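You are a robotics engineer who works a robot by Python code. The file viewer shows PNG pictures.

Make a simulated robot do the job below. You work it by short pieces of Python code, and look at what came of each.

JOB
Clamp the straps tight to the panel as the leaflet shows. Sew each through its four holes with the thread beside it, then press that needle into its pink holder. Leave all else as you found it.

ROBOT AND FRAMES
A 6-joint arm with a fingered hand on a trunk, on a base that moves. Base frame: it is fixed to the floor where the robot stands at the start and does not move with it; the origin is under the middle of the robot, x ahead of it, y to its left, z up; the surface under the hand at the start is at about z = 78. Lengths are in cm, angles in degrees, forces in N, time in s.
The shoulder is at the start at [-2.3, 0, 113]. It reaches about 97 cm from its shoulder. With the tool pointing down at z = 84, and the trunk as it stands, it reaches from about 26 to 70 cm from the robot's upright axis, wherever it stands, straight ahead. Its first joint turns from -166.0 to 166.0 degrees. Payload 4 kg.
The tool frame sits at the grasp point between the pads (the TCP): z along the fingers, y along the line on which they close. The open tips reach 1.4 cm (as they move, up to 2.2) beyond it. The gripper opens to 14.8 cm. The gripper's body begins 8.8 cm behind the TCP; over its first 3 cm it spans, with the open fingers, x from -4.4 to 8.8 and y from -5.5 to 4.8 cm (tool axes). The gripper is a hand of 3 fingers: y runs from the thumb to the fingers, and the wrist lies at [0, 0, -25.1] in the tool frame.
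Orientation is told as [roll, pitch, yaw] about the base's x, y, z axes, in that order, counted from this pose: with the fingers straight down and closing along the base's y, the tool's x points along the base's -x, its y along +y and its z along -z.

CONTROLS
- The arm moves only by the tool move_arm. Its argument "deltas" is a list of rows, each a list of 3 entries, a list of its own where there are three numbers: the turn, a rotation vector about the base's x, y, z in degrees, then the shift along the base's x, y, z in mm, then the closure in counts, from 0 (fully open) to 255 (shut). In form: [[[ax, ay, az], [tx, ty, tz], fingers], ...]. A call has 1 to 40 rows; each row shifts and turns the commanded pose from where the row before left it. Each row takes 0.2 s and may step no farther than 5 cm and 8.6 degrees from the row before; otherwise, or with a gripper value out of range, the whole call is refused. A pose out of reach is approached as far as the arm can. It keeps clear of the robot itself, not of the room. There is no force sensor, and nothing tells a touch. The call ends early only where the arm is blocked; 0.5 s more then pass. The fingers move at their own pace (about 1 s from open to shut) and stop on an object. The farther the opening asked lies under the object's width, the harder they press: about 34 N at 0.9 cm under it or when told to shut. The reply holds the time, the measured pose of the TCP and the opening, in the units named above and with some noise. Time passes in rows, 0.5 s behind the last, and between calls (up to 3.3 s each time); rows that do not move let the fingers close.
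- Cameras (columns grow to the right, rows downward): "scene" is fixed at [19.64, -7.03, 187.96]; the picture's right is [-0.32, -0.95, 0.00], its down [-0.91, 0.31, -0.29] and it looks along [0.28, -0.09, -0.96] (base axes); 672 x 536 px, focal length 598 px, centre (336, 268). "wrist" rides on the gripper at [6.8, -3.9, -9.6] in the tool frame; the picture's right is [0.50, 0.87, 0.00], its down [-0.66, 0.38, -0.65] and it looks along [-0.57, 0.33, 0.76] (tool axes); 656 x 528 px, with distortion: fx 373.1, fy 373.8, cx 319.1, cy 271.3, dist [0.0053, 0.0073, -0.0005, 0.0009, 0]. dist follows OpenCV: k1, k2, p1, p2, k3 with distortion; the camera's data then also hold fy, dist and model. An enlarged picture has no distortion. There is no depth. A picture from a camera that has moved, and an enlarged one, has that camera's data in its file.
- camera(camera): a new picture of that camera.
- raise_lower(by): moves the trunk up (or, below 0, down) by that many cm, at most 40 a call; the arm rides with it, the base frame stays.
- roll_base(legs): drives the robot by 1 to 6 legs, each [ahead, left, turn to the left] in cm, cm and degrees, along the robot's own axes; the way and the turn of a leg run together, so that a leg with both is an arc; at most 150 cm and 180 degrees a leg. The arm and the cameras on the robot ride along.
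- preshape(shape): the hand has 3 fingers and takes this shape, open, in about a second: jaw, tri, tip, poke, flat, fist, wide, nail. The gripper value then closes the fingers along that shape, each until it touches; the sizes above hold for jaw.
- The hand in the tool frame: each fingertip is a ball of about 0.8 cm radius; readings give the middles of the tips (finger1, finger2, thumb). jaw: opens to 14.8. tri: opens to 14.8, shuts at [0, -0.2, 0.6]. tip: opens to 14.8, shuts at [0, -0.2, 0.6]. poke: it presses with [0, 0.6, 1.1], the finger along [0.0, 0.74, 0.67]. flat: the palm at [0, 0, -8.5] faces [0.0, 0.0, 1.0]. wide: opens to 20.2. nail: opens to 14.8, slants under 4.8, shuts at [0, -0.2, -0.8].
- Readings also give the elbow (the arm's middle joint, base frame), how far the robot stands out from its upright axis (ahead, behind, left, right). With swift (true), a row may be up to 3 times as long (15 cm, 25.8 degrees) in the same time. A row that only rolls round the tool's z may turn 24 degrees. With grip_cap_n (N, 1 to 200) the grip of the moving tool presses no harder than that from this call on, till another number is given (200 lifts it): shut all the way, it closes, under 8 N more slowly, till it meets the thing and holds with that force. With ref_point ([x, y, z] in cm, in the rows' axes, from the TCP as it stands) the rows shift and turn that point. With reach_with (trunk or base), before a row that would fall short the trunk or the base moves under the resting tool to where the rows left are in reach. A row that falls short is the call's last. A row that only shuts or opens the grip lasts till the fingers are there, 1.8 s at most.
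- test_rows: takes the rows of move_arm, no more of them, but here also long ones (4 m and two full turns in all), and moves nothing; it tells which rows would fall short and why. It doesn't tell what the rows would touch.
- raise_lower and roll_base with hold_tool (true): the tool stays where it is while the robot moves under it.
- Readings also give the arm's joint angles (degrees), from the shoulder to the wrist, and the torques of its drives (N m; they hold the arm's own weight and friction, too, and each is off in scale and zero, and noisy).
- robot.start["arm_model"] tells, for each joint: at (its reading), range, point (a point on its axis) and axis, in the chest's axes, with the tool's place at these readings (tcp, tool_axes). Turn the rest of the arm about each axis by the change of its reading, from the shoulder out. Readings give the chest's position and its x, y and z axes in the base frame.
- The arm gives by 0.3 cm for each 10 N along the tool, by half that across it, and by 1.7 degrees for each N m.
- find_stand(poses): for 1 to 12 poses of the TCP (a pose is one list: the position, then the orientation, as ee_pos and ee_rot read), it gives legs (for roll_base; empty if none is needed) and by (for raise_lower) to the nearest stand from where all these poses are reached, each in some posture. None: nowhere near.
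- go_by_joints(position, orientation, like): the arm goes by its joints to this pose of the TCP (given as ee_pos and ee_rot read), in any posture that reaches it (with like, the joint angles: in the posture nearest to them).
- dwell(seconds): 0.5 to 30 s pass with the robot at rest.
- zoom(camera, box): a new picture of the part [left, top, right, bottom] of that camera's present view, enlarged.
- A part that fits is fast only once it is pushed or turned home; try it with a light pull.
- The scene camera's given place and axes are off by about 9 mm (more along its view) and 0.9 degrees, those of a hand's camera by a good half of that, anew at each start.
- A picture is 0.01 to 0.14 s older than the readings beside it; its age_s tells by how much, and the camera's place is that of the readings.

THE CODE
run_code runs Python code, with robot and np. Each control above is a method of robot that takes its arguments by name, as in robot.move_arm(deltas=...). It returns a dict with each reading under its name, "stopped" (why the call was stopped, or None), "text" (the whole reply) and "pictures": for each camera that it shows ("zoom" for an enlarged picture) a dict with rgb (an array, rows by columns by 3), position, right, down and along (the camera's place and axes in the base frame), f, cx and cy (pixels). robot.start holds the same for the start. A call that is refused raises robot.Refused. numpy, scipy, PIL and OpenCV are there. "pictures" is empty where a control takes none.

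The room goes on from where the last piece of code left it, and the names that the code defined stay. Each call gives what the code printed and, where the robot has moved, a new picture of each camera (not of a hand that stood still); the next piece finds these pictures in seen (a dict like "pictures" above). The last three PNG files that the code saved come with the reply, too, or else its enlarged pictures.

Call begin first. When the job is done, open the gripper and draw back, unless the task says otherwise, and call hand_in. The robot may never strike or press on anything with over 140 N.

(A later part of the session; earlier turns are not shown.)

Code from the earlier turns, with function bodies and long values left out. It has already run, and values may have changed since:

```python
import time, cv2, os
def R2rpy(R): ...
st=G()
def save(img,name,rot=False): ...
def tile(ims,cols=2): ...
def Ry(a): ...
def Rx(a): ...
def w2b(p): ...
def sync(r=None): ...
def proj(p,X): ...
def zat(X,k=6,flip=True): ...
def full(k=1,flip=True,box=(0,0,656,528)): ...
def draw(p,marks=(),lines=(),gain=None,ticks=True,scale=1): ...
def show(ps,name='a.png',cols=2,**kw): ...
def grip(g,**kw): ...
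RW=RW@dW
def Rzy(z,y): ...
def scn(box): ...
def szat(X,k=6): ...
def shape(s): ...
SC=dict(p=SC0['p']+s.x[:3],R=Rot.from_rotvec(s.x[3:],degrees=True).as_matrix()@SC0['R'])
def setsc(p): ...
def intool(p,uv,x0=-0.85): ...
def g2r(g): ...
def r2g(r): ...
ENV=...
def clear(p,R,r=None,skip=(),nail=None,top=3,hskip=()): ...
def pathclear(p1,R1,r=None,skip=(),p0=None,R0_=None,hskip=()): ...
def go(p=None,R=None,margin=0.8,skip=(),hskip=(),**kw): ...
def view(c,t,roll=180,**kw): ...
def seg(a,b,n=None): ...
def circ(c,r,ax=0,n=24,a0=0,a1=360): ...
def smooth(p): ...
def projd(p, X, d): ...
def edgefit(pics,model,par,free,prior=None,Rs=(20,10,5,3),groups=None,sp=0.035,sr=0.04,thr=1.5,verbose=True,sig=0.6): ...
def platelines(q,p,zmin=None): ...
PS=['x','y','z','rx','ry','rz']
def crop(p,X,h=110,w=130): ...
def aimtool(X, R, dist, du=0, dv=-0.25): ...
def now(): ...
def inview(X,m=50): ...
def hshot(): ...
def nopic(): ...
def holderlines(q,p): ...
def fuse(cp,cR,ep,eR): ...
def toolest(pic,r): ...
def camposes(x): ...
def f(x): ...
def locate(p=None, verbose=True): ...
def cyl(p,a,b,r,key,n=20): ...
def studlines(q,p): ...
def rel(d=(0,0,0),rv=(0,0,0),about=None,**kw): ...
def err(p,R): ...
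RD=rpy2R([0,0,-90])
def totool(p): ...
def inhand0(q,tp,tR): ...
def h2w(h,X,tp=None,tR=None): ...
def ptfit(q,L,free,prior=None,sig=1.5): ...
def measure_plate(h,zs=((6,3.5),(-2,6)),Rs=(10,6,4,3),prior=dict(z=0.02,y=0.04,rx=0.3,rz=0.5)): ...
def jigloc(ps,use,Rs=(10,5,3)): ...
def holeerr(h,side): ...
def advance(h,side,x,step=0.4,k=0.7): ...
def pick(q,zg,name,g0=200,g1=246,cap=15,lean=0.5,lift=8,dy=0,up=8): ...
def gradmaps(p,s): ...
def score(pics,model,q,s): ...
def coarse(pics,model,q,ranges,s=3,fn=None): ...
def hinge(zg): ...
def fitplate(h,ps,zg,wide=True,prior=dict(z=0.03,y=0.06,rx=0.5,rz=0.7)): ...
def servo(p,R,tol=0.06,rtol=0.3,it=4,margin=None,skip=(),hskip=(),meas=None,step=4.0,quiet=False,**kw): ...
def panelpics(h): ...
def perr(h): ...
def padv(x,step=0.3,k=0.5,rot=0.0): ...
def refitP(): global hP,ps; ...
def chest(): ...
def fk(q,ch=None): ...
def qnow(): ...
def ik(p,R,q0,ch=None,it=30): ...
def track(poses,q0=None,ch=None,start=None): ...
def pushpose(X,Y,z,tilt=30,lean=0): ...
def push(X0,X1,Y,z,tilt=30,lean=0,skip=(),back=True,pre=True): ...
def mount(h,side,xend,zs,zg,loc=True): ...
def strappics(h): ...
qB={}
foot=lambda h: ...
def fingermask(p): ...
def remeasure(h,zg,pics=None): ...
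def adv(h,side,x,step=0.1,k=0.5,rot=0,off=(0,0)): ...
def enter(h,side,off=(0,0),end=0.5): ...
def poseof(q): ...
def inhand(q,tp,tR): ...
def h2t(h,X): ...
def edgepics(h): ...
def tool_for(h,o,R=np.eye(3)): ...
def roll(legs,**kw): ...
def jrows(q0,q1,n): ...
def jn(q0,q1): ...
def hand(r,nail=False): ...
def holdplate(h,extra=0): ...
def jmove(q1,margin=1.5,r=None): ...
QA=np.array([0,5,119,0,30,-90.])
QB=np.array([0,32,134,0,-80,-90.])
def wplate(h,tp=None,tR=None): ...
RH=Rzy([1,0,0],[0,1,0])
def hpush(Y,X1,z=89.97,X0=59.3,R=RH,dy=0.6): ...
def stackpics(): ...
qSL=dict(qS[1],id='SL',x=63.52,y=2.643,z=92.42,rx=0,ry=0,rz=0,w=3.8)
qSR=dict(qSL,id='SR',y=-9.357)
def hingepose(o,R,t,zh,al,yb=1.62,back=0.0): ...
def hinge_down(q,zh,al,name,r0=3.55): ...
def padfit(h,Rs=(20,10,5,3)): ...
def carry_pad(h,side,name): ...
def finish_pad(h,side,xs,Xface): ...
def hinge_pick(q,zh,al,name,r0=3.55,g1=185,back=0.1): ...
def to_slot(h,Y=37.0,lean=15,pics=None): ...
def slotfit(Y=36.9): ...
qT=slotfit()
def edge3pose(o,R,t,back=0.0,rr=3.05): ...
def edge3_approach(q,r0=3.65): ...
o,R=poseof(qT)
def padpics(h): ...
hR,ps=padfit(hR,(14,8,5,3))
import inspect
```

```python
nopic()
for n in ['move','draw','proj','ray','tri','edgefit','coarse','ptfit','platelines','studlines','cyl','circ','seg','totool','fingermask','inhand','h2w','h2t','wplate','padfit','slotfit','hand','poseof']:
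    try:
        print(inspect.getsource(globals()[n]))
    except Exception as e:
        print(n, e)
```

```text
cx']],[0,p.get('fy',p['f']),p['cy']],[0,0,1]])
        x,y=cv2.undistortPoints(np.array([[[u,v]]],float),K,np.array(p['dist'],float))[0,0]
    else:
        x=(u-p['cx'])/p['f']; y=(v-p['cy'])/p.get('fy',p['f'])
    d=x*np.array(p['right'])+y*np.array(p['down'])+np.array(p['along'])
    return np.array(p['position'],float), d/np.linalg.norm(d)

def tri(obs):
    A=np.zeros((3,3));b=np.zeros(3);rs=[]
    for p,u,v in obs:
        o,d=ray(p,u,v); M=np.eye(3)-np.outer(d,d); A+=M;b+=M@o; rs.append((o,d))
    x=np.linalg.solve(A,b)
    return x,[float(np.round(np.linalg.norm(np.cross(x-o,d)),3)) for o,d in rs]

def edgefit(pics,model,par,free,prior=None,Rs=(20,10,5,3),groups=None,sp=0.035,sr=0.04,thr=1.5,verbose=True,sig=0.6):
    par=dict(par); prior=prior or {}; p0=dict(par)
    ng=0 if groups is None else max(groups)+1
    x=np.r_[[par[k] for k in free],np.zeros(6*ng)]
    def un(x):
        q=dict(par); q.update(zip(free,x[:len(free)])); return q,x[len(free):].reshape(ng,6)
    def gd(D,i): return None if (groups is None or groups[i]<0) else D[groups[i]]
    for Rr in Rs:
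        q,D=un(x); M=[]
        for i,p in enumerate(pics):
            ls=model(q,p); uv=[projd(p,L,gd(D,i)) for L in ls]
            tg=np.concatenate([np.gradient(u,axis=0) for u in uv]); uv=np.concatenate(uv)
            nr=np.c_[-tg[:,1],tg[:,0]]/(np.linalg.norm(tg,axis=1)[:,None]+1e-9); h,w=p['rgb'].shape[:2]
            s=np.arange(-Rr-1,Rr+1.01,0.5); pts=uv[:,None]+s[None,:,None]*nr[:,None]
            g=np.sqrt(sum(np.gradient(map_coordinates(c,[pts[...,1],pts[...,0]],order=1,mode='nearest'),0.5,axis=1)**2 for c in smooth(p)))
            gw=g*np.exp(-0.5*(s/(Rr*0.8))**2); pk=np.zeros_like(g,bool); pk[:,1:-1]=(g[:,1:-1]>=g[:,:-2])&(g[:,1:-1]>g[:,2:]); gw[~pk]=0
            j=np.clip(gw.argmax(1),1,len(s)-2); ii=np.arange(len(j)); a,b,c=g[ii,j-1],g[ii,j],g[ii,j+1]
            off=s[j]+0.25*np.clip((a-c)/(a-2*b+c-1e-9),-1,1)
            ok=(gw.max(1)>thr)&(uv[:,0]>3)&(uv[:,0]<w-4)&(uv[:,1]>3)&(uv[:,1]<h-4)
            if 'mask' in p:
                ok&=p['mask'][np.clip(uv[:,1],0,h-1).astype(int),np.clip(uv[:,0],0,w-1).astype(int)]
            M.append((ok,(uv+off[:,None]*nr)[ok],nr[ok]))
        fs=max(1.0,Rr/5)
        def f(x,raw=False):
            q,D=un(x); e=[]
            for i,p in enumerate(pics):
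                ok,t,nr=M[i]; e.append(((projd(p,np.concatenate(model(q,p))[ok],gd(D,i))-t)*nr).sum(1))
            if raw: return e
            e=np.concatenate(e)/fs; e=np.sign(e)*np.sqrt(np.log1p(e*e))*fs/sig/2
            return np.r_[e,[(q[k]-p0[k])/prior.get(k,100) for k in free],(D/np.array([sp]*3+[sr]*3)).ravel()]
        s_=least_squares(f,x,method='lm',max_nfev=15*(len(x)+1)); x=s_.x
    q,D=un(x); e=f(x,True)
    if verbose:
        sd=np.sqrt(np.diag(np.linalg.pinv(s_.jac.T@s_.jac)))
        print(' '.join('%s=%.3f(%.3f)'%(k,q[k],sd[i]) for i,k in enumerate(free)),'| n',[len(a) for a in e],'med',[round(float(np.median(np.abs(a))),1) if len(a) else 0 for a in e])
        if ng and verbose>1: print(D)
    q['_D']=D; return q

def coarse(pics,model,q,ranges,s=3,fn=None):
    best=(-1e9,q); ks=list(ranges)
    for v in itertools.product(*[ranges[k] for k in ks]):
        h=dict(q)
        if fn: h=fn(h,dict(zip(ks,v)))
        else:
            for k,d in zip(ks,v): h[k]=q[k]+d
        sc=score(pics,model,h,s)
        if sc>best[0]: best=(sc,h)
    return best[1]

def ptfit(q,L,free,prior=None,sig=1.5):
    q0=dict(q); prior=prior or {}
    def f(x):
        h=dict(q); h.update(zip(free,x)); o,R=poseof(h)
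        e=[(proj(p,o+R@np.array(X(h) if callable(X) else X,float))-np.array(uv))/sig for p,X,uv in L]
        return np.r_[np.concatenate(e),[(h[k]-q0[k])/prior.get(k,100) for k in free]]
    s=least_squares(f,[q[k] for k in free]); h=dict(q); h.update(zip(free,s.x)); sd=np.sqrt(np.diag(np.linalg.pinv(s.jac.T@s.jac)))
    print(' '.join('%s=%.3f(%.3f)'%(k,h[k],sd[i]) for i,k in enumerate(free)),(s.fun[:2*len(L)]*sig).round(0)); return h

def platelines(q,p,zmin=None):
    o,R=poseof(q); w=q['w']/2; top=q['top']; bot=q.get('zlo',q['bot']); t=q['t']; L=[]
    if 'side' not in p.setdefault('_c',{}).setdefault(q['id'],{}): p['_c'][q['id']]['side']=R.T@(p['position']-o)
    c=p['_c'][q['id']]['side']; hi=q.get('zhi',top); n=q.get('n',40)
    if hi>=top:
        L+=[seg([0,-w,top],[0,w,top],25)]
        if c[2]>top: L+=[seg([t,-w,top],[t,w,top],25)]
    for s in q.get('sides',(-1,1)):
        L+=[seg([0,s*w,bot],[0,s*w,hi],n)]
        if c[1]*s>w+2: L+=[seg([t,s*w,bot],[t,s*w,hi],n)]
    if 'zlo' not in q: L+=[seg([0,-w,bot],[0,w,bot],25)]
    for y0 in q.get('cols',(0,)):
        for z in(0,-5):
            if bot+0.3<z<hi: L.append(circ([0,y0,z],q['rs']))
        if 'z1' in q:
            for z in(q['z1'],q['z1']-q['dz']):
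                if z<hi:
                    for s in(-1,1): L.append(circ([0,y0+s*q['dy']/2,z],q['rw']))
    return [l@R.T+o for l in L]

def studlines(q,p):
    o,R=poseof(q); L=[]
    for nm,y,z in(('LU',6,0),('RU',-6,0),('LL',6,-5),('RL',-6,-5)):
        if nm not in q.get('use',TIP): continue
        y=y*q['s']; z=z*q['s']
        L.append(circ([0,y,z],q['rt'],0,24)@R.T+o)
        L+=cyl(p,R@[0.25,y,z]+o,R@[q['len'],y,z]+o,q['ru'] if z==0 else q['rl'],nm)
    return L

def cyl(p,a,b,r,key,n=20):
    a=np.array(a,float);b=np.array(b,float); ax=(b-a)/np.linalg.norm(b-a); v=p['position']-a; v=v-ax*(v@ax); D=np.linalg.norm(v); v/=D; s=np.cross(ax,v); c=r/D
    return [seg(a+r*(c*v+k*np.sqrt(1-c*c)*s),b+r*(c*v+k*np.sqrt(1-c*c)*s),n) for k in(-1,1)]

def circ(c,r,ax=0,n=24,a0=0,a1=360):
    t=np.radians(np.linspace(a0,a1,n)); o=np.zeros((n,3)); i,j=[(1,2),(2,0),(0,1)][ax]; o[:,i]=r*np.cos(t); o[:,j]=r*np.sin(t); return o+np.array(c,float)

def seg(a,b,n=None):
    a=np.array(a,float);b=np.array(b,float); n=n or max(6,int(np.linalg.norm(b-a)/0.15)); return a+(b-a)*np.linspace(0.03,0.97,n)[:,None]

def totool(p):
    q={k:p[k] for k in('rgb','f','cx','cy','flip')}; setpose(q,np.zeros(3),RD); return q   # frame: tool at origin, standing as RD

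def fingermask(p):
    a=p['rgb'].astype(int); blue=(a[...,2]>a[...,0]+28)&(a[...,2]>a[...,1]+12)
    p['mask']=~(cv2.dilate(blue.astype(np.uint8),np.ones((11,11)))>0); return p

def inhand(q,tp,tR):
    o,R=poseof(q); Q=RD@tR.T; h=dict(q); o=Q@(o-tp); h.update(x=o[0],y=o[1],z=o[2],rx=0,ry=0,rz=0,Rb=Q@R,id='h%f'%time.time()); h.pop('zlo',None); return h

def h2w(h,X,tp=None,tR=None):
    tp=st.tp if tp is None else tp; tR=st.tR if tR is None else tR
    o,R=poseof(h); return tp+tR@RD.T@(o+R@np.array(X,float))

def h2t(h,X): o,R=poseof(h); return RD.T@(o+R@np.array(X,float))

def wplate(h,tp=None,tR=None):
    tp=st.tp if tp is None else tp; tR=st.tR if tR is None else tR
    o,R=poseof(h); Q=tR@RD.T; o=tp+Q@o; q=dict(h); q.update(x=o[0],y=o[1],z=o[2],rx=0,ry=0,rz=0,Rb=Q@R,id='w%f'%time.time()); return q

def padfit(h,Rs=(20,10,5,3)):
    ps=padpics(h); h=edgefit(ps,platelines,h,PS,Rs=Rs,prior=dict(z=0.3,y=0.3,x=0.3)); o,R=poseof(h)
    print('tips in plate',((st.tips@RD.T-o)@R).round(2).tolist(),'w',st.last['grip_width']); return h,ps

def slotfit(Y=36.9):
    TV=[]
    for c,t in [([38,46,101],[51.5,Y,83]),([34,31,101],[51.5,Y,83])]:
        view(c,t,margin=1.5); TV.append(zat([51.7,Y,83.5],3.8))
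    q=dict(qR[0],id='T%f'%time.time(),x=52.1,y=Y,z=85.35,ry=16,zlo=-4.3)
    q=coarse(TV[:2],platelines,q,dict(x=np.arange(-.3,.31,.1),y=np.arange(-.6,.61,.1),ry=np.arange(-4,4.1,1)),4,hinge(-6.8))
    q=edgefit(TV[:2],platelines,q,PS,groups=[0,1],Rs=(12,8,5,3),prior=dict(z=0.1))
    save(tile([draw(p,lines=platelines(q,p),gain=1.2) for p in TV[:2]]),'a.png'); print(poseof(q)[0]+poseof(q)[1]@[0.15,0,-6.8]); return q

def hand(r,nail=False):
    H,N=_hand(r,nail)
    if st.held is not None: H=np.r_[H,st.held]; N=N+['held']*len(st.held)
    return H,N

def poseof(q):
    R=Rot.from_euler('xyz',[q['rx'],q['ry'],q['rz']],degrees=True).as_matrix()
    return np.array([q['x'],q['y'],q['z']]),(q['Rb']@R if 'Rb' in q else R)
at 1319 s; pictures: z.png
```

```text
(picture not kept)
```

```python
nopic()
for k,v in ENV.items(): print(k,np.round(v[0],2),np.round(v[1],2))
print({k:v for k,v in qT.items() if not k.startswith('_')})
print({k:v for k,v in qB[0].items() if not k.startswith('_')})
print({k:v for k,v in qSL.items() if not k.startswith('_')})
print({k:v for k,v in qSR.items() if not k.startswith('_')})
print(st.last['text'])
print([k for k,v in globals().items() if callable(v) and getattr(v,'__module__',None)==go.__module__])
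```

```text
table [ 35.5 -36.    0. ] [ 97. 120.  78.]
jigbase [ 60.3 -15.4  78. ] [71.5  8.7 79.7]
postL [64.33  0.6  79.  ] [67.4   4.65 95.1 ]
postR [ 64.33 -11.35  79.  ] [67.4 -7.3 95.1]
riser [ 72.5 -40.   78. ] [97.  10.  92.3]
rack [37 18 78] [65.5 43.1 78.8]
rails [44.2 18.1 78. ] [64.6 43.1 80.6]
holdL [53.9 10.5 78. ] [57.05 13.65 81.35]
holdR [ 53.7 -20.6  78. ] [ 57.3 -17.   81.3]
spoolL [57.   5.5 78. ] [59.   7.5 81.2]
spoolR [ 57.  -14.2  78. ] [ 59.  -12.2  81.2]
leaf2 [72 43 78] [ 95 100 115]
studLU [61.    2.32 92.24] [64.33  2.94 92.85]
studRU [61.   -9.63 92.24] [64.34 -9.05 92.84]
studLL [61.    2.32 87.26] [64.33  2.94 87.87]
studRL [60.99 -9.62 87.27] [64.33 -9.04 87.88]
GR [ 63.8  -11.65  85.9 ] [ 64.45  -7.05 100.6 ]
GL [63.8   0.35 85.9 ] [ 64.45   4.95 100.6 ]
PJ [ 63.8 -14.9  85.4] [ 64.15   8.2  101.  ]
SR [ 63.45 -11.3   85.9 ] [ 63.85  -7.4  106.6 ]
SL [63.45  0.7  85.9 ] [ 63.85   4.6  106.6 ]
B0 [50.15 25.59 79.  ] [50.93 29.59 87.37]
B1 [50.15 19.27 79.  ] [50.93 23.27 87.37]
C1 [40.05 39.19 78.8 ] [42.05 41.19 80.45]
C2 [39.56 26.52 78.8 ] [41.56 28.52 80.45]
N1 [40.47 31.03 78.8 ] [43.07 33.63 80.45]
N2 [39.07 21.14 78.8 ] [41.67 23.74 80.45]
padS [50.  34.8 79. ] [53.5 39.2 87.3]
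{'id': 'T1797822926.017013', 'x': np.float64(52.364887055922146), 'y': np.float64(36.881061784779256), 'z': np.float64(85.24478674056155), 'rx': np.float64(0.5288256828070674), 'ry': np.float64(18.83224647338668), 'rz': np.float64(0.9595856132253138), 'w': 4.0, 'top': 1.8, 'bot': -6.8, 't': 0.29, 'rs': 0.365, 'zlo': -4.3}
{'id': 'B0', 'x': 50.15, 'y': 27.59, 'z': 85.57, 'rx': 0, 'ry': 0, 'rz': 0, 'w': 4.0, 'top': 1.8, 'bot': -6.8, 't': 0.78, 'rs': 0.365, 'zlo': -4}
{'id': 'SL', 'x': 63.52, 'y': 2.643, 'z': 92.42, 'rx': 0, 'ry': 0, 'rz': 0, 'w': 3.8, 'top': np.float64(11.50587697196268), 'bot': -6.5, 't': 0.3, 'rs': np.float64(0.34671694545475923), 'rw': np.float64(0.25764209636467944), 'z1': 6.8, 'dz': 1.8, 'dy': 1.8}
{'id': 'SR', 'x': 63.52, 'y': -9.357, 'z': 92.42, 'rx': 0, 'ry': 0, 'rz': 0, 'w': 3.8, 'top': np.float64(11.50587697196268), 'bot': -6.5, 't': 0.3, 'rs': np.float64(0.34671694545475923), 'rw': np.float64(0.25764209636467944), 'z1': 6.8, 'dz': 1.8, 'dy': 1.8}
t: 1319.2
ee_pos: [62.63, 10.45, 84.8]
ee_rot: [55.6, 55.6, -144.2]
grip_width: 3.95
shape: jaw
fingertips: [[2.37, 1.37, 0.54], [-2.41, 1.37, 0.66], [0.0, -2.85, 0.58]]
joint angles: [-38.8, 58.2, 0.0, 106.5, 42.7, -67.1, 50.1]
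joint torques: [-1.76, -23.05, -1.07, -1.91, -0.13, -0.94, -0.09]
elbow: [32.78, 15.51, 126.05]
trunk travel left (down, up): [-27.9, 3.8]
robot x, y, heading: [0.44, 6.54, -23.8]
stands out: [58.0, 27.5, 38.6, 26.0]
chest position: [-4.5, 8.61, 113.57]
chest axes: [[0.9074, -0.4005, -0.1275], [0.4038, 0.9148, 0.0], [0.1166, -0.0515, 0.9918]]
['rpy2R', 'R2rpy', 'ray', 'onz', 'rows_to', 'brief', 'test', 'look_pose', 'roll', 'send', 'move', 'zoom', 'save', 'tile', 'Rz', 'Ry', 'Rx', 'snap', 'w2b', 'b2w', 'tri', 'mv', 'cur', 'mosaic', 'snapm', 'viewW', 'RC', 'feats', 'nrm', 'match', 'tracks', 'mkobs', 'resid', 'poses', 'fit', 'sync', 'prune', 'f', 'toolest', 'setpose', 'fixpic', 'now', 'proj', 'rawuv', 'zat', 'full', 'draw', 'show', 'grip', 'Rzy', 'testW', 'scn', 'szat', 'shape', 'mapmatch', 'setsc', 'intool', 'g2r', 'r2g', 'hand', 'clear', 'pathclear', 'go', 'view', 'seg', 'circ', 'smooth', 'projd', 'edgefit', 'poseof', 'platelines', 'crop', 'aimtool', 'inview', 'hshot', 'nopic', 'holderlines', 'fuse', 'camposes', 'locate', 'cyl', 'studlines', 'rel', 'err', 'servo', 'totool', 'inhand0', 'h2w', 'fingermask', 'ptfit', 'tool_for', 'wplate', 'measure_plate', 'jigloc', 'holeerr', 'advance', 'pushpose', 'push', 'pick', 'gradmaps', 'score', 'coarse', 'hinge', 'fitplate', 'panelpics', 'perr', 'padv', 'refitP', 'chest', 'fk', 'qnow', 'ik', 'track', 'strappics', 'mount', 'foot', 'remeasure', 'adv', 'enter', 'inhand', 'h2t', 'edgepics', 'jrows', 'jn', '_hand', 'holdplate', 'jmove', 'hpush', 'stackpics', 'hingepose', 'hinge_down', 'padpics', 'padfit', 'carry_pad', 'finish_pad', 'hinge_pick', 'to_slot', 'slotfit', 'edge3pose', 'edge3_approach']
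at 1319 s; pictures: z.png
```

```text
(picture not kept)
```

```python
nopic()
print(clear(st.tp,st.tR,4.2,skip=('padS',),top=5))
grip(r2g(4.2),grip_cap_n=20); robot.dwell(seconds=1); now(); print(st.tips.tolist())
p=full(1); s=szat([51,36.9,84],6)
show([p,s])
```

```text
[(1.19, 'rails', 'f2tip'), (2.23, 'B0', 'f21'), (2.99, 'rack', 'f2tip'), (3.24, 'C1', 'palm'), (3.42, 'N1', 'palm')]
[[3.65, 2.21, 0.58], [-3.66, 2.1, 0.6], [0.04, -4.3, 0.56]]
at 1326 s; pictures: scene, wrist, z.png, a.png
```

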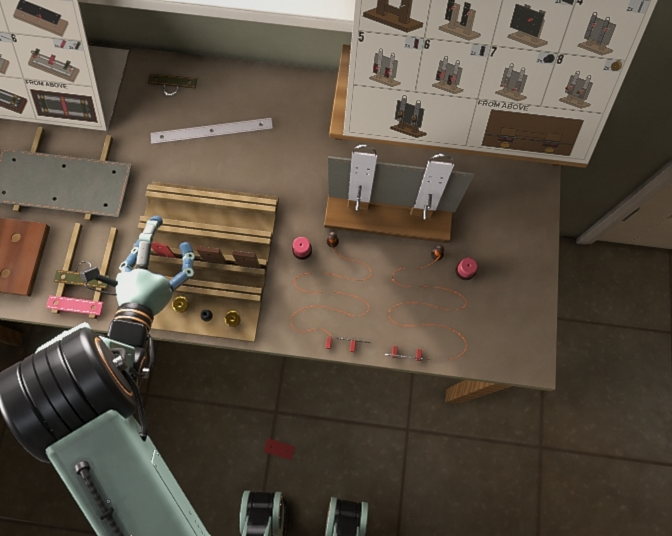

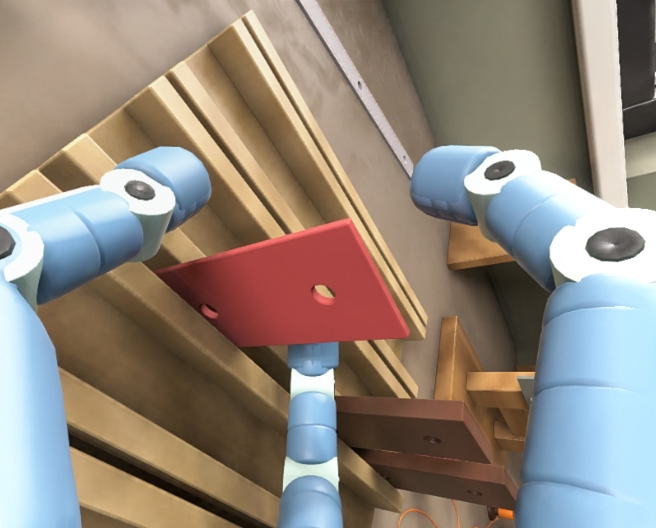

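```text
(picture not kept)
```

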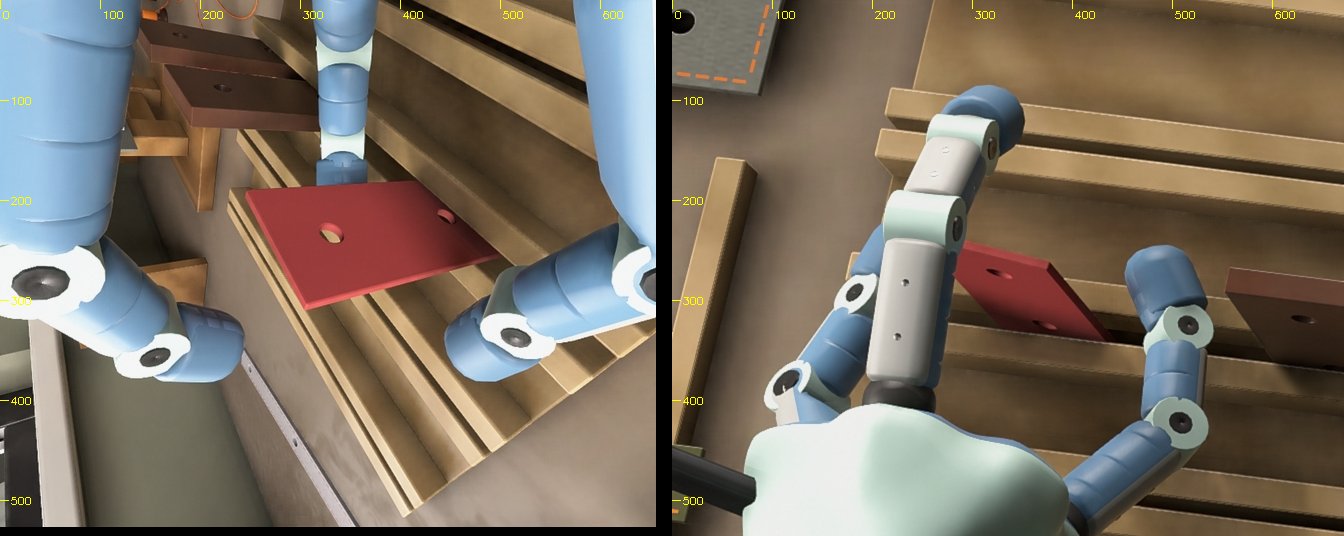

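```python
nopic()
q=dict(qT,id='T%f'%time.time())
L=[(p,[0,2,1.8],(305,303)),(p,[0,-2,1.8],(248,189)),(p,[0,0,0],(332,233)),(p,[0,0,-5],(446,216)),(s,[0,0,0],(999-672,273)),(s,[0,0,-5],(1044-672,324))]
q=ptfit(q,L,PS)
p2=zat(poseof(q)[0]+[0,0,-2],2.2)
q=edgefit([p2],platelines,q,PS,Rs=(10,5,3))
o,R=poseof(q); print([ (o+R@[0.15,y,-6.8]).round(2) for y in(-2,2)])
print(((st.tp+st.tips@st.tR.T-o)@R).round(2).tolist())
a=zat(st.tp+st.tR@st.tips[0],5); b=zat(st.tp+st.tR@st.tips[1],5); c=szat(st.tp+st.tR@st.tips[2],12)
save(tile([draw(p2,lines=platelines(q,p2)),draw(a),draw(b),draw(c)]),'a.png')
```

```text
x=50.483(0.030) y=36.626(0.026) z=85.588(0.031) rx=0.229(0.403) ry=0.922(0.474) rz=-7.526(1.169) [ 2. -0. -1. -1. -0. -2.  1. -2. -0. -4. -1. -2.]
x=50.429(0.019) y=36.703(0.017) z=85.670(0.014) rx=0.912(0.142) ry=1.113(0.210) rz=-5.358(0.228) | n [194] med [0.7]
[array([50.27, 34.82, 78.84]), array([50.64, 38.8 , 78.9 ])]
[[3.28, 0.48, 3.04], [1.77, -3.32, -3.02], [0.92, 4.02, -3.07]]
at 1329 s; pictures: z.png, a.png
```

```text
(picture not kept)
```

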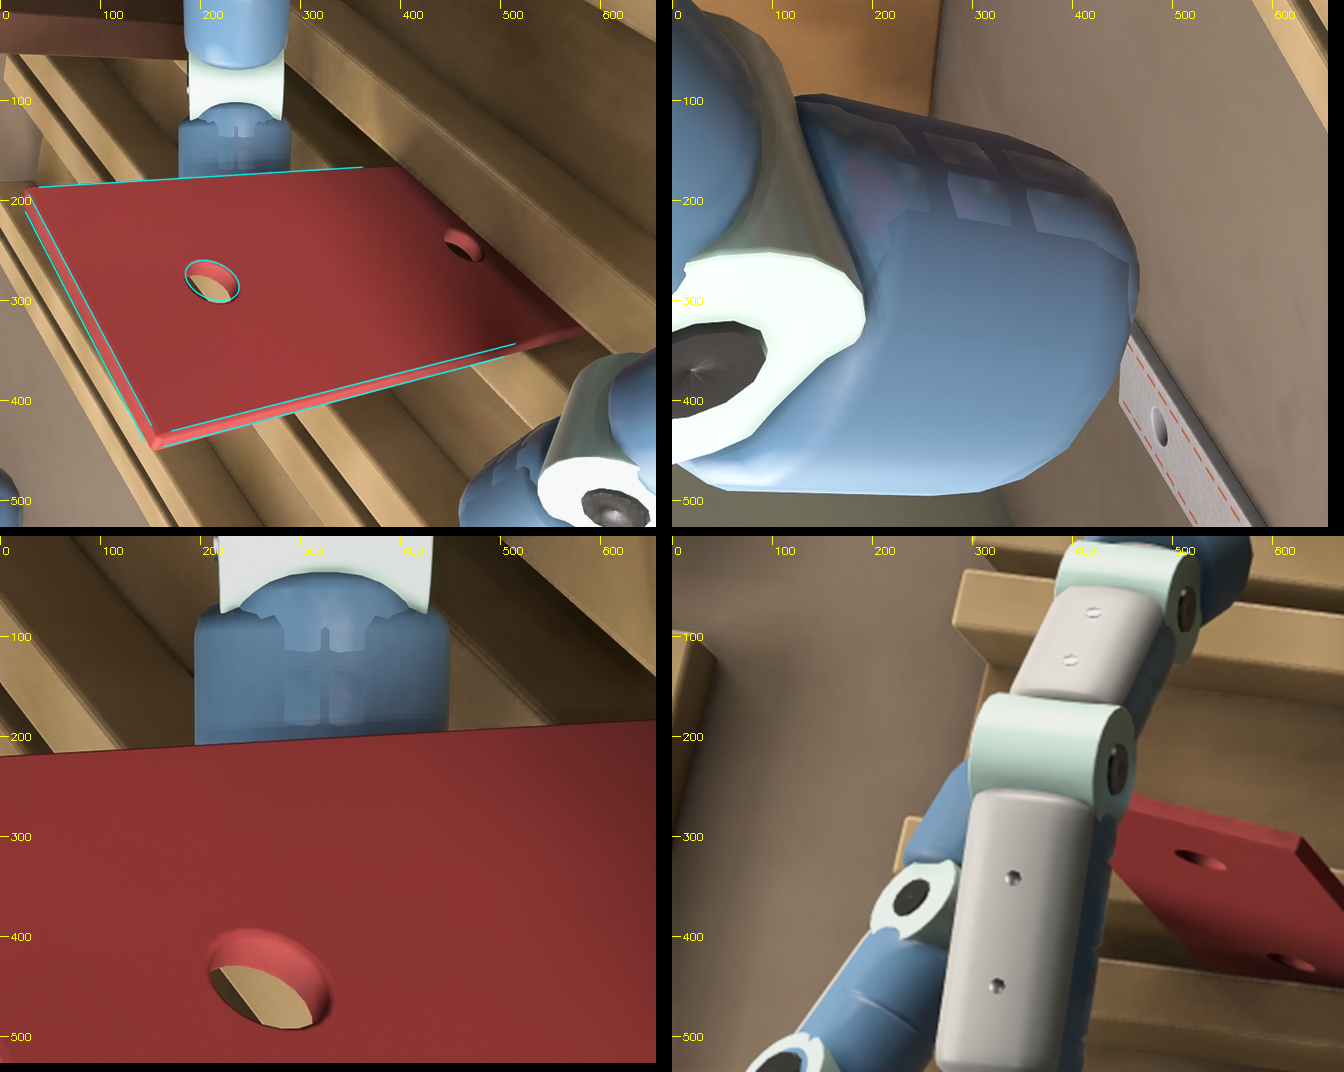

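```python
nopic()
qT=q
rel([0,-0.3,0.4],step=0.5); now(); print(((st.tp+st.tips@st.tR.T-o)@R).round(2).tolist())
rel(-st.tR[:,2]*5.5,step=1); now(); print(((st.tp+st.tips@st.tR.T-o)@R).round(2).tolist())
ENV['padS']=(np.array([49.9,34.6,79]),np.array([51.2,38.9,87.5]))
rel([0,0,10],step=3); now()
print(st.last['joint angles']); print(SC['p'],SC['R'])
show([szat([51,36.9,84],6)])
```

```text
[[3.22, 0.09, 3.6], [1.75, -3.83, -2.45], [0.86, 3.62, -2.51]]
[[-2.12, -0.45, 5.17], [-3.58, -4.36, -0.88], [-4.48, 3.1, -0.93]]
[-44.2, 38.3, 0.0, 122.1, 49.7, -65.4, 45.6]
[ 21.455   1.822 186.245] [[ 0.129 -0.952  0.278]
 [-0.992 -0.125  0.03 ]
 [ 0.006 -0.28  -0.96 ]]
at 1339 s; pictures: scene, wrist, z.png, a.png
```

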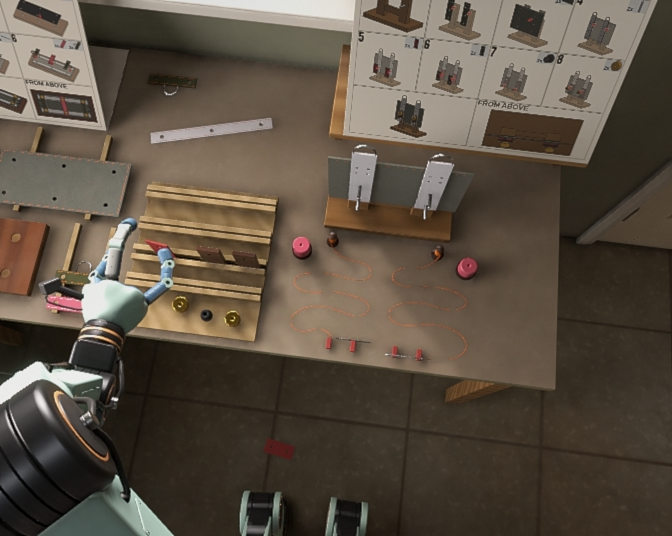

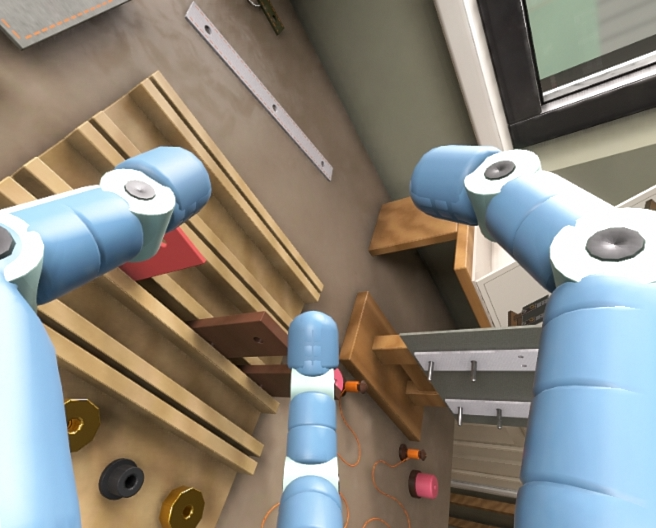

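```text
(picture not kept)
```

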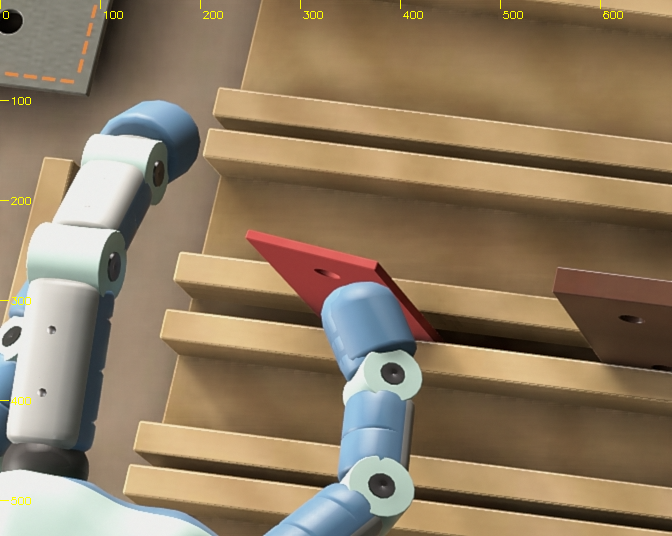

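```python
nopic()
P=np.array([50,6,122.]); los=P-SC['p']; los/=np.linalg.norm(los)
z=np.cross([0,1,0],los); z*=np.sign(z[0]); Rp=Rzy(z,np.cross(z,los)*np.sign(np.cross(z,los)[1])); print(Rp)
track([([46,25,108],Rx(150)@RH),([46,15,112],Rx(75)@RH),([46,10,115],RH),(P,Rp)])
```

```text
[[ 0.405 -0.024  0.914]
 [ 0.059  0.998 -0.   ]
 [-0.912  0.054  0.406]]
  q [-34.  28. 139.  36. -87.  53.] min|j6| 69  limit margin 8  minJ2 28 err 0.00
  q [-17.  17. 148.  20. -83. -20.] min|j6| 83  limit margin -1  minJ2 17 err 0.00
  q [ -7.  10. 150.   9. -77. -93.] min|j6| 77  limit margin -3  minJ2 10 err 0.00
  q [   2.   20.  140.    0. -101.  -86.] min|j6| 83  limit margin -2  minJ2 12 err 0.00
at 1339 s; pictures: z.png
```

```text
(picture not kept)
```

```python
nopic()
P=np.array([56,16,126.]); los=P-SC['p']; los/=np.linalg.norm(los)
z=np.cross([0,1,0],los); z*=np.sign(z[0]); Rp=Rzy(z,np.cross(z,los)*np.sign(np.cross(z,los)[1])); print(Rp)
track([([50,30,110],Rx(150)@RH),([53,25,114],Rx(75)@RH),([55,20,118],RH),(P,Rp)])
for pp,RR in [([50,30,110],Rx(150)@RH),([53,25,114],Rx(75)@RH),([55,20,118],RH),(P,Rp)]: go(pp,RR,quiet=True)
def prof(k=8):
    now(); tp=st.tp+st.tR@(st.tips[2]+[0,0,-1]); s=szat(tp,k)
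    # rectify to the thumb plane
    n=600; sc=0.01; yy=st.tips[2][1]+(np.arange(n)-n/2)*sc; zz=-3.8+np.arange(n)*sc
    Yg,Zg=np.meshgrid(yy,zz); X=st.tp+np.stack([0*Yg,Yg,Zg],-1).reshape(-1,3)@st.tR.T
    uv=proj(s,X).reshape(n,n,2).astype(np.float32); im=cv2.remap(s['rgb'],uv[...,0],uv[...,1],cv2.INTER_CUBIC).copy()
    c=(int(n/2),int((st.tips[2][2]+3.8)/sc)); cv2.circle(im,c,80,(255,255,0),1); cv2.circle(im,c,2,(255,0,0),-1)
    for k in range(-3,3): cv2.line(im,(0,int((k+3.8)/sc)),(25,int((k+3.8)/sc)),(255,255,255),1)
    print(st.g,st.tips.tolist(),st.last['grip_width']); return im
IM=[]
for g in(170,255):
    grip(g,grip_cap_n=10); IM.append(prof())
shape('nail')
for g in(170,185,200,255):
    grip(g); IM.append(prof())
save(tile(IM,3),'a.png')
```

```text
[[ 0.487 -0.1    0.868]
 [ 0.2    0.98  -0.   ]
 [-0.85   0.174  0.497]]
  q [-37.  29. 128.  39. -79.  46.] min|j6| 69  limit margin 19  minJ2 29 err 0.00
  q [-28.  22. 129.  32. -72. -30.] min|j6| 72  limit margin 18  minJ2 22 err 0.00
  q [ -21.   15.  129.   25.  -65. -104.] min|j6| 65  limit margin 18  minJ2 15 err 0.00
  q [-13.  24. 124.  12. -96. -86.] min|j6| 70  limit margin 17  minJ2 16 err 0.00
170 [[2.77, 1.54, 0.57], [-2.8, 1.59, 0.62], [-0.04, -3.23, 0.61]] 4.86
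255 [[0.66, 0.44, 0.63], [-0.6, 0.4, 0.64], [-0.02, -0.46, 0.61]] 0.02
170 [[2.77, 1.61, -0.71], [-2.82, 1.62, -0.69], [-0.02, -3.33, -0.7]] 4.93
185 [[2.42, 1.44, -0.75], [-2.37, 1.44, -0.75], [-0.01, -2.76, -0.76]] 4.01
200 [[2.13, 1.22, -0.9], [-2.11, 1.19, -0.83], [0.0, -2.43, -0.87]] 3.19
255 [[0.44, 0.41, -0.7], [-0.56, 0.35, -0.85], [-0.02, -0.59, -0.79]] 0.0
at 1367 s; pictures: scene, wrist, z.png, a.png
```

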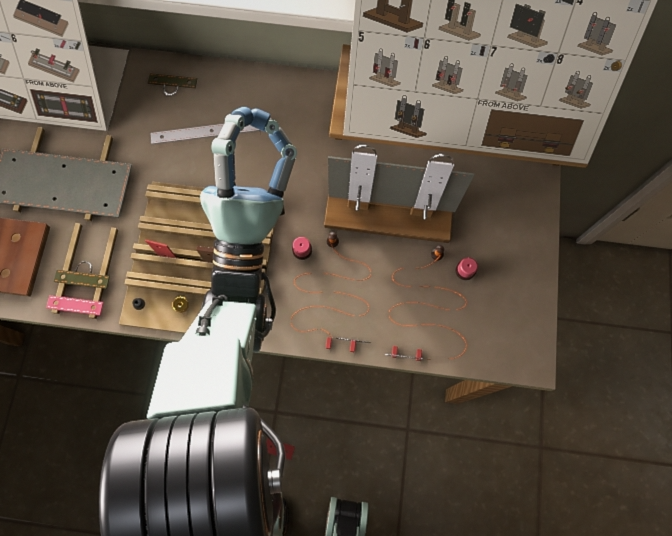

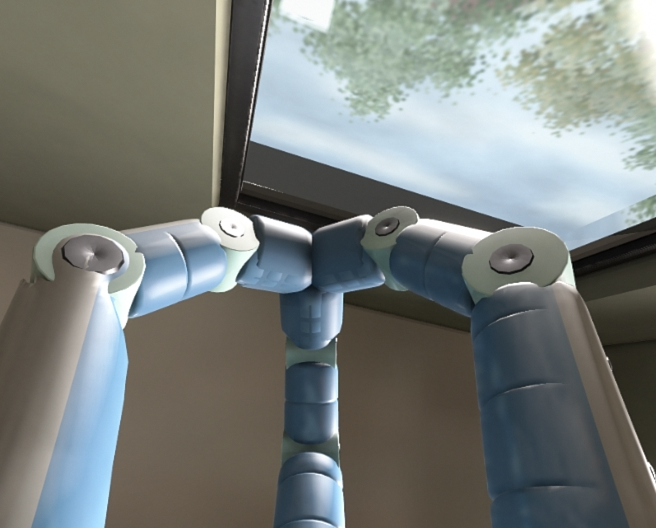

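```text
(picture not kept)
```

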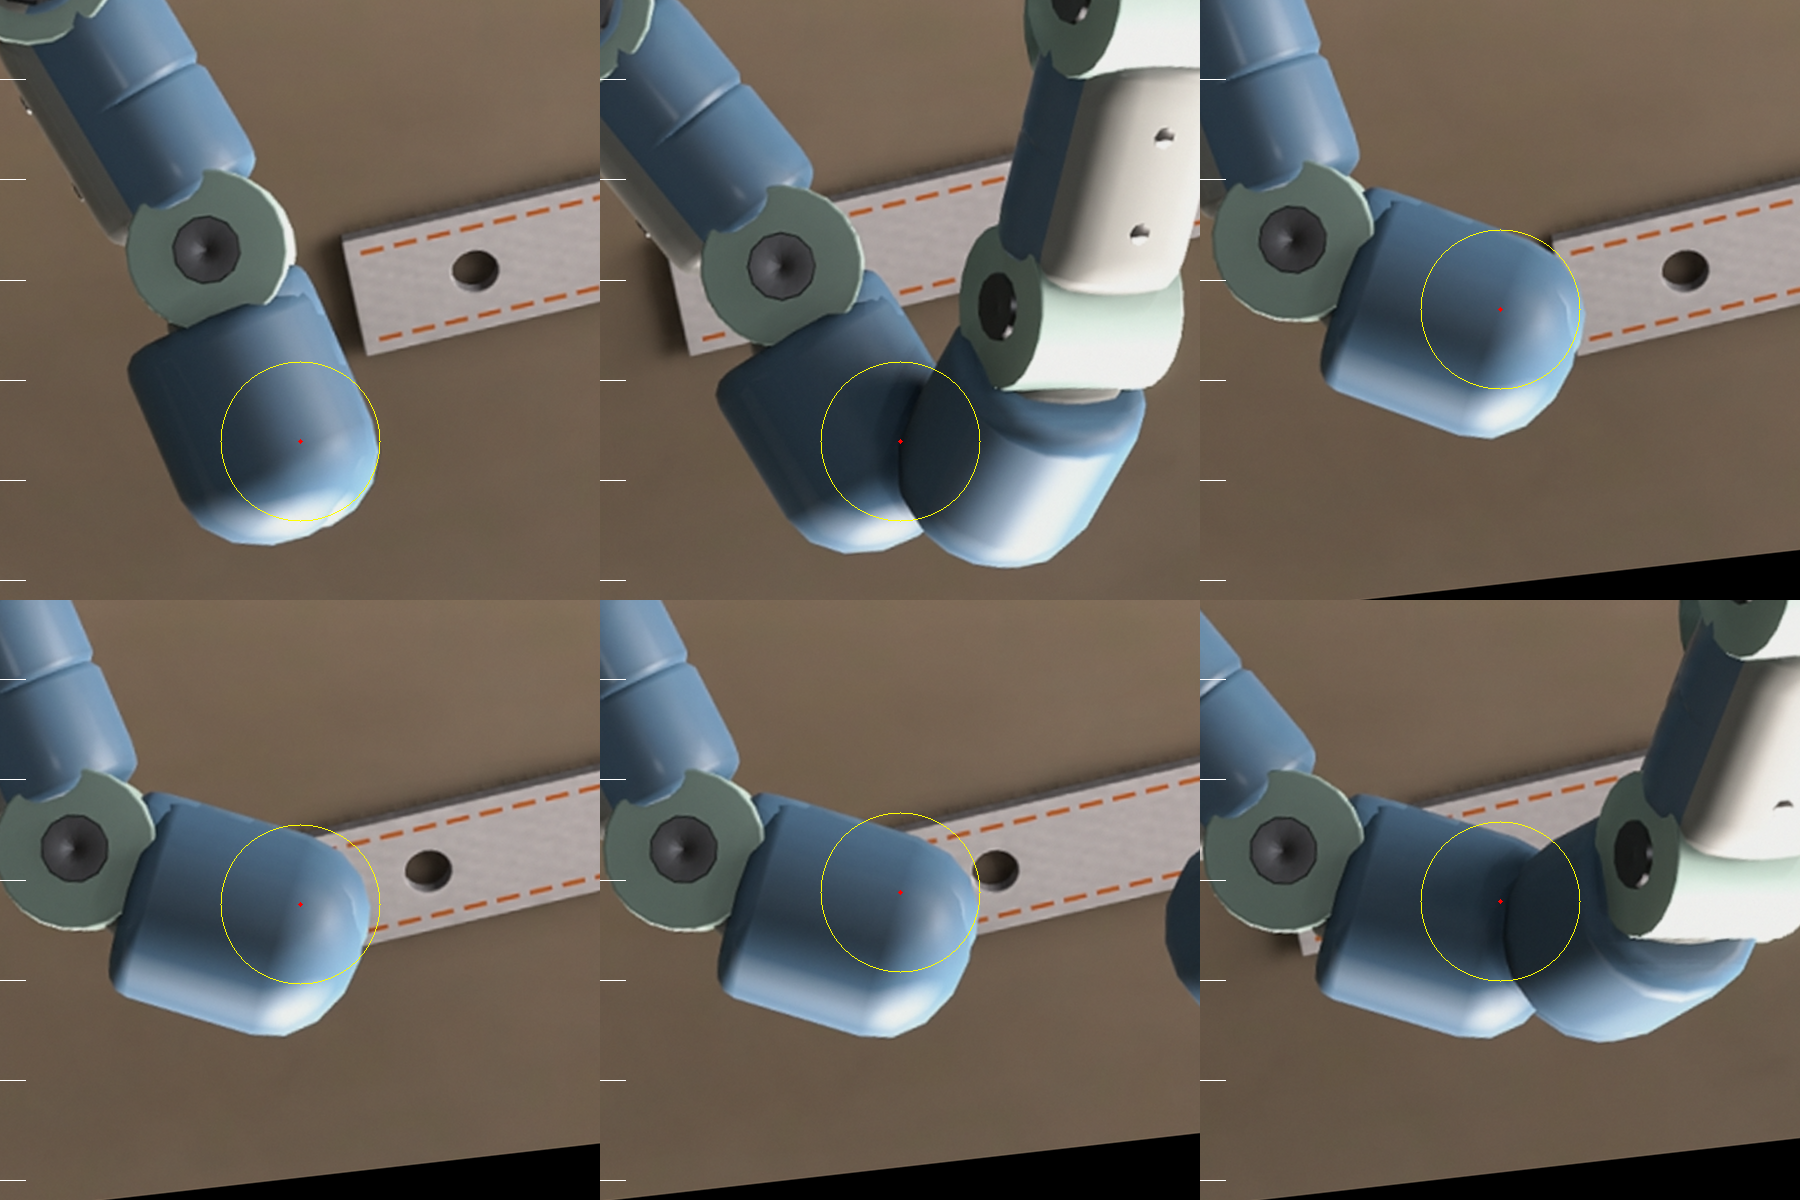

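```python
nopic()
shape('jaw'); grip(170)
print(qnow(),fk(np.array(QB)),fk(np.array(QA)))
for z in(0.3,12):
    pose=list(w2b([17.5,17.3,z]))+list(R2rpy(RW@RD))
    r=robot.find_stand(poses=[pose]); print(r['text'].split('\n')[:3])
print(robot.start['arm_model'])
```

```text
[-12.2  23.3 124.9  11.4 -95.9 -85.8] (array([ 54.607,   8.032, 104.399]), array([[-0.058, -0.036,  0.998],
       [-0.002,  0.999,  0.036],
       [-0.998, -0.   , -0.058]]), array([[ -6.967,   5.813,  96.575],
       [ -4.833,   5.89 , 113.188],
       [ 21.817,   6.843, 139.737],
       [ 26.879,   7.033, 129.193],
       [ 29.6  ,   7.132, 105.852],
       [ 36.581,   7.382, 105.444]]), array([[-0.127, -0.005, -0.992],
       [-0.036,  0.999, -0.   ],
       [-0.036,  0.999, -0.   ],
       [ 0.116,  0.004, -0.993],
       [-0.036,  0.999, -0.   ],
       [ 0.998,  0.036, -0.058]])) (array([ 43.332,   7.625, 105.235]), array([[-0.947, -0.036,  0.32 ],
       [-0.034,  0.999,  0.012],
       [-0.32 ,  0.   , -0.947]]), array([[ -6.967,   5.813,  96.575],
       [ -4.833,   5.89 , 113.188],
       [  6.865,   6.304, 148.95 ],
       [ 17.678,   6.701, 144.503],
       [ 35.309,   7.337, 128.979],
       [ 37.547,   7.416, 122.35 ]]), array([[-0.127, -0.005, -0.992],
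       [-0.036,  0.999, -0.   ],
       [-0.036,  0.999, -0.   ],
       [ 0.75 ,  0.027, -0.66 ],
       [-0.036,  0.999, -0.   ],
       [ 0.32 ,  0.012, -0.947]]))
['legs: None', 'by: None']
['legs: [[0.0, 7.5, 0.0], [0.0, 0.0, 15.0]]', 'by: -20.0']
{'at': [45.44, 12.92, 0.0, 114.97, 7.12, 47.17, -140.06], 'range': [[-164.0, 164.0], [-84.0, 118.0], [0.0, 0.0], [2.0, 147.0], [-164.0, 164.0], [-115.0, 115.0], [-172.0, 172.0]], 'point': [[3.0, 0.0, -16.75], [3.0, 0.0, 0.0], [4.76, -1.79, 10.95], [11.47, -8.61, 35.64], [19.24, -16.49, 31.85], [32.25, -29.7, 17.41], [33.14, -29.7, 10.47]], 'axis': [[0.0, 0.0, -1.0], [0.7125, 0.7016, 0.0], [0.0, 0.0, 0.0], [0.7125, 0.7016, 0.0], [0.5537, -0.5623, -0.6142], [0.7605, 0.642, 0.0978], [0.1276, 0.0, -0.9918]], 'slides': [False, False, False, False, False, False, False], 'tcp': [35.45, -29.7, -7.45], 'tool_axes': [[-0.9918, 0.0, -0.1276], [0.0, 1.0, 0.0], [0.1276, 0.0, -0.9918]]}
at 1374 s; pictures: scene, wrist, z.png
```

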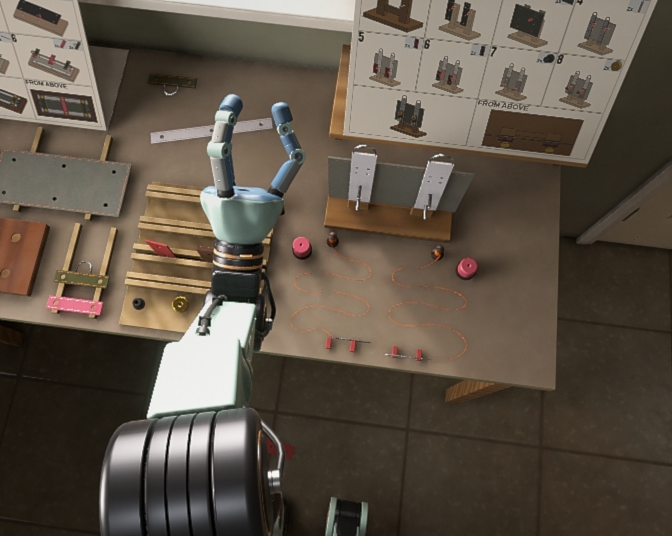

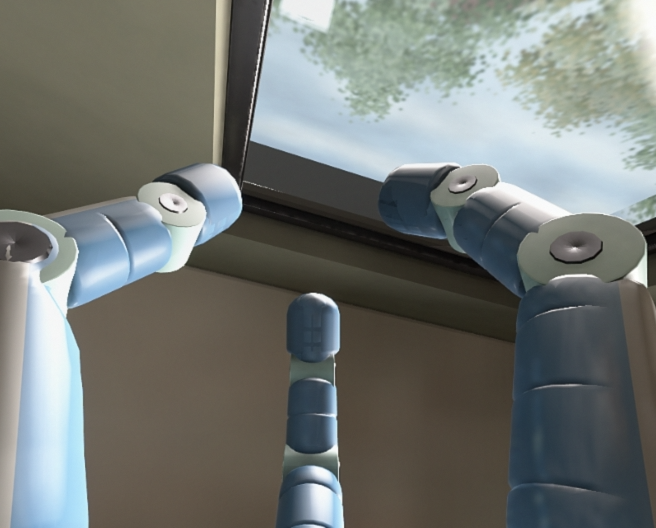

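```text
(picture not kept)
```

```python
nopic()
t0=time.time()
def fs(p,R):
    r=robot.find_stand(poses=[list(w2b(p))+list(R2rpy(RW@R))]); return r['text'].split('\n')[:2]
for z in(1,2,3,5,8):
    print(z,fs([17.5,17.3,z],RD),round(time.time()-t0))
for tilt in(-30,-15,15,30):
    print('tilt',tilt,fs([17.5,17.3,1],Ry(tilt)@RD),round(time.time()-t0))
r=robot.find_stand(poses=[list(w2b([17.5,17.3,1]))+list(R2rpy(RW@RD))]); print(r['text'])
```

```text
1 ['legs: None', 'by: None'] 4
2 ['legs: None', 'by: None'] 4
3 ['legs: None', 'by: None'] 5
5 ['legs: None', 'by: None'] 5
8 ['legs: [[7.5, 37.5, 0.0]]', 'by: -20.0'] 5
tilt -30 ['legs: None', 'by: None'] 6
tilt -15 ['legs: None', 'by: None'] 6
tilt 15 ['legs: None', 'by: None'] 6
tilt 30 ['legs: None', 'by: None'] 7
legs: None
by: None
at 1378 s; pictures: scene, wrist, z.png
```

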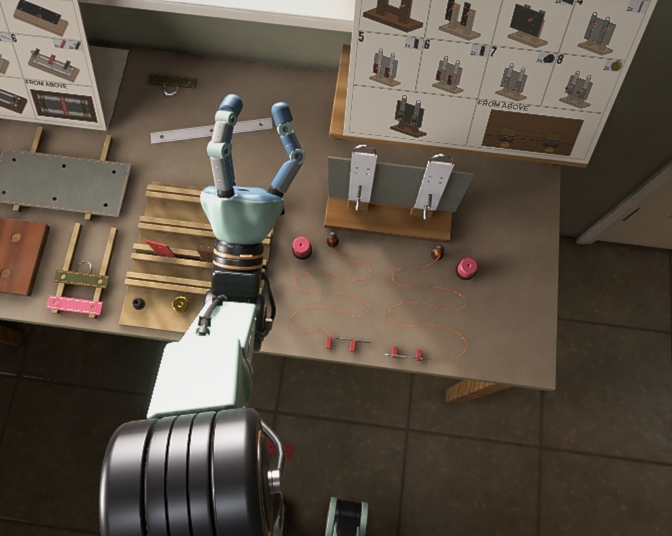

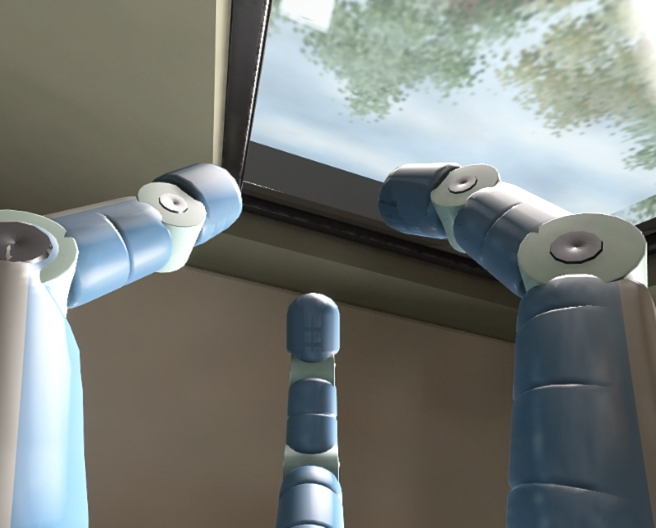

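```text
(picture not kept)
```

```python
nopic()
QB2=np.array([0,22,130,0,-80,-90.]); QA2=np.array([0,0,115,0,30,-90.])
print(fk(QB2)[0],fk(QA2)[0])
print(jmove(QB2)); print(jmove(QA2)); now(); print(qnow())
r=robot.roll_base(legs=[[-12,0,0]]); print(r['text']); sync(r); now()
```

```text
[ 57.164   8.124 117.613] [ 46.558   7.741 112.365]
t 1383.2 W [ 57.18   8.26 117.49] [-179.4  -79.1 -178.6] w 5.1 J [0, 22, 130, 0, -80, -90]
(10.34, 'SL', 'f12')
t 1386.1 W [ 46.33   7.76 112.06] [  0.3 -27.4   1.9] w 5.1 J [0, 0, 115, 0, 30, -90]
(6.48, 'SL', 'thtip')
[  0.1  -0.1 115.4   0.6  29.9 -90.5]
t: 1388.4
ee_pos: [34.07, -8.38, 112.05]
ee_rot: [0.3, -27.4, -24.1]
grip_width: 5.1
shape: jaw
fingertips: [[2.74, 1.54, 0.65], [-2.77, 1.62, 0.62], [-0.01, -3.27, 0.6]]
joint angles: [0.1, -0.1, 0.0, 115.3, 0.5, 30.0, -90.4]
joint torques: [-0.57, -12.16, -0.69, -5.13, 0.01, -0.59, -0.05]
elbow: [-4.88, 8.47, 149.7]
trunk travel left (down, up): [-27.9, 3.8]
robot x, y, heading: [-10.76, 11.45, -23.6]
stands out: [53.4, 27.5, 35.7, 26.0]
chest position: [-15.49, 13.46, 113.38]
chest axes: [[0.9075, -0.4005, -0.1267], [0.4037, 0.9149, 0.0], [0.1159, -0.0511, 0.9919]]
at 1389 s; pictures: scene, wrist, z.png
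```

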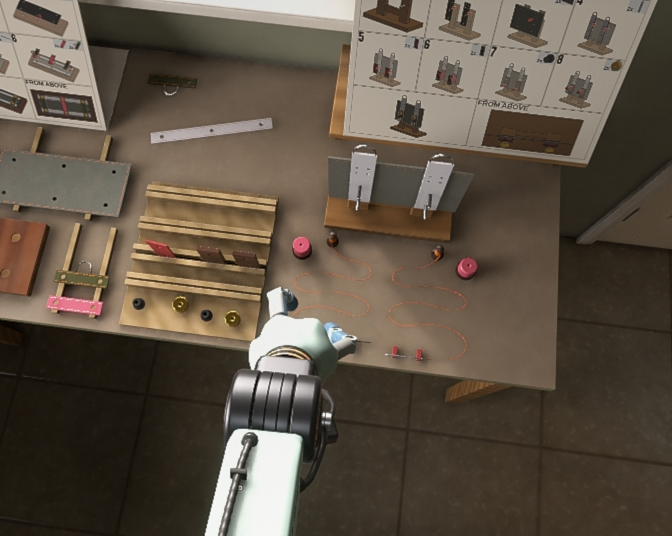

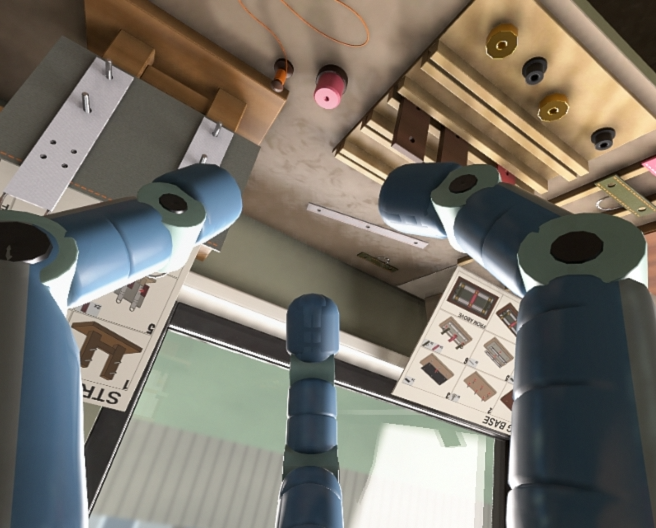

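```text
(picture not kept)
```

```python
nopic()
PP=[]
for j1 in(-45,-90,-135):
    jmove(np.array([j1,0,115,0,30,-120.])); now(); PP.append(full(1))
show(PP,cols=3)
```

```text
t 1395.5 W [ 18.63  43.17 114.04] [-11.4 -28.2  78.4] w 5.1 J [-45, 0, 115, -1, 30, -119]
Traceback (most recent call last):
  File "code118", line 4, in <module>
    jmove(np.array([j1,0,115,0,30,-120.])); now(); PP.append(full(1))
    ~~~~~^^^^^^^^^^^^^^^^^^^^^^^^^^^^^^^^^
  File "code85", line 14, in jmove
    r_=send(rows); brief(r_); return c
  File "code18", line 11, in send
    if 'every row is in reach' not in t: raise RuntimeError(t)
                                         ^^^^^^^^^^^^^^^^^^^^^
RuntimeError: would fall short: row 11, 12 (row 11: the arm would meet the robot's body; short by 1.5 cm and 2.0 degrees; no clear posture reaches the last pose from here; it does with the base -7.1 cm ahead and 7.1 to the left; it does with the tool turned by [9.0, 9.0, 8.0] degrees about the base axes; with reach_with the robot looks for a place from which the rows are in reach)
fingertips at the last pose, as now bent (base frame): [[7.3, 56.6, 116.5], [6.7, 61.2, 119.6], [11.8, 59.0, 118.9]]
at 1396 s; pictures: scene, wrist, z.png
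```

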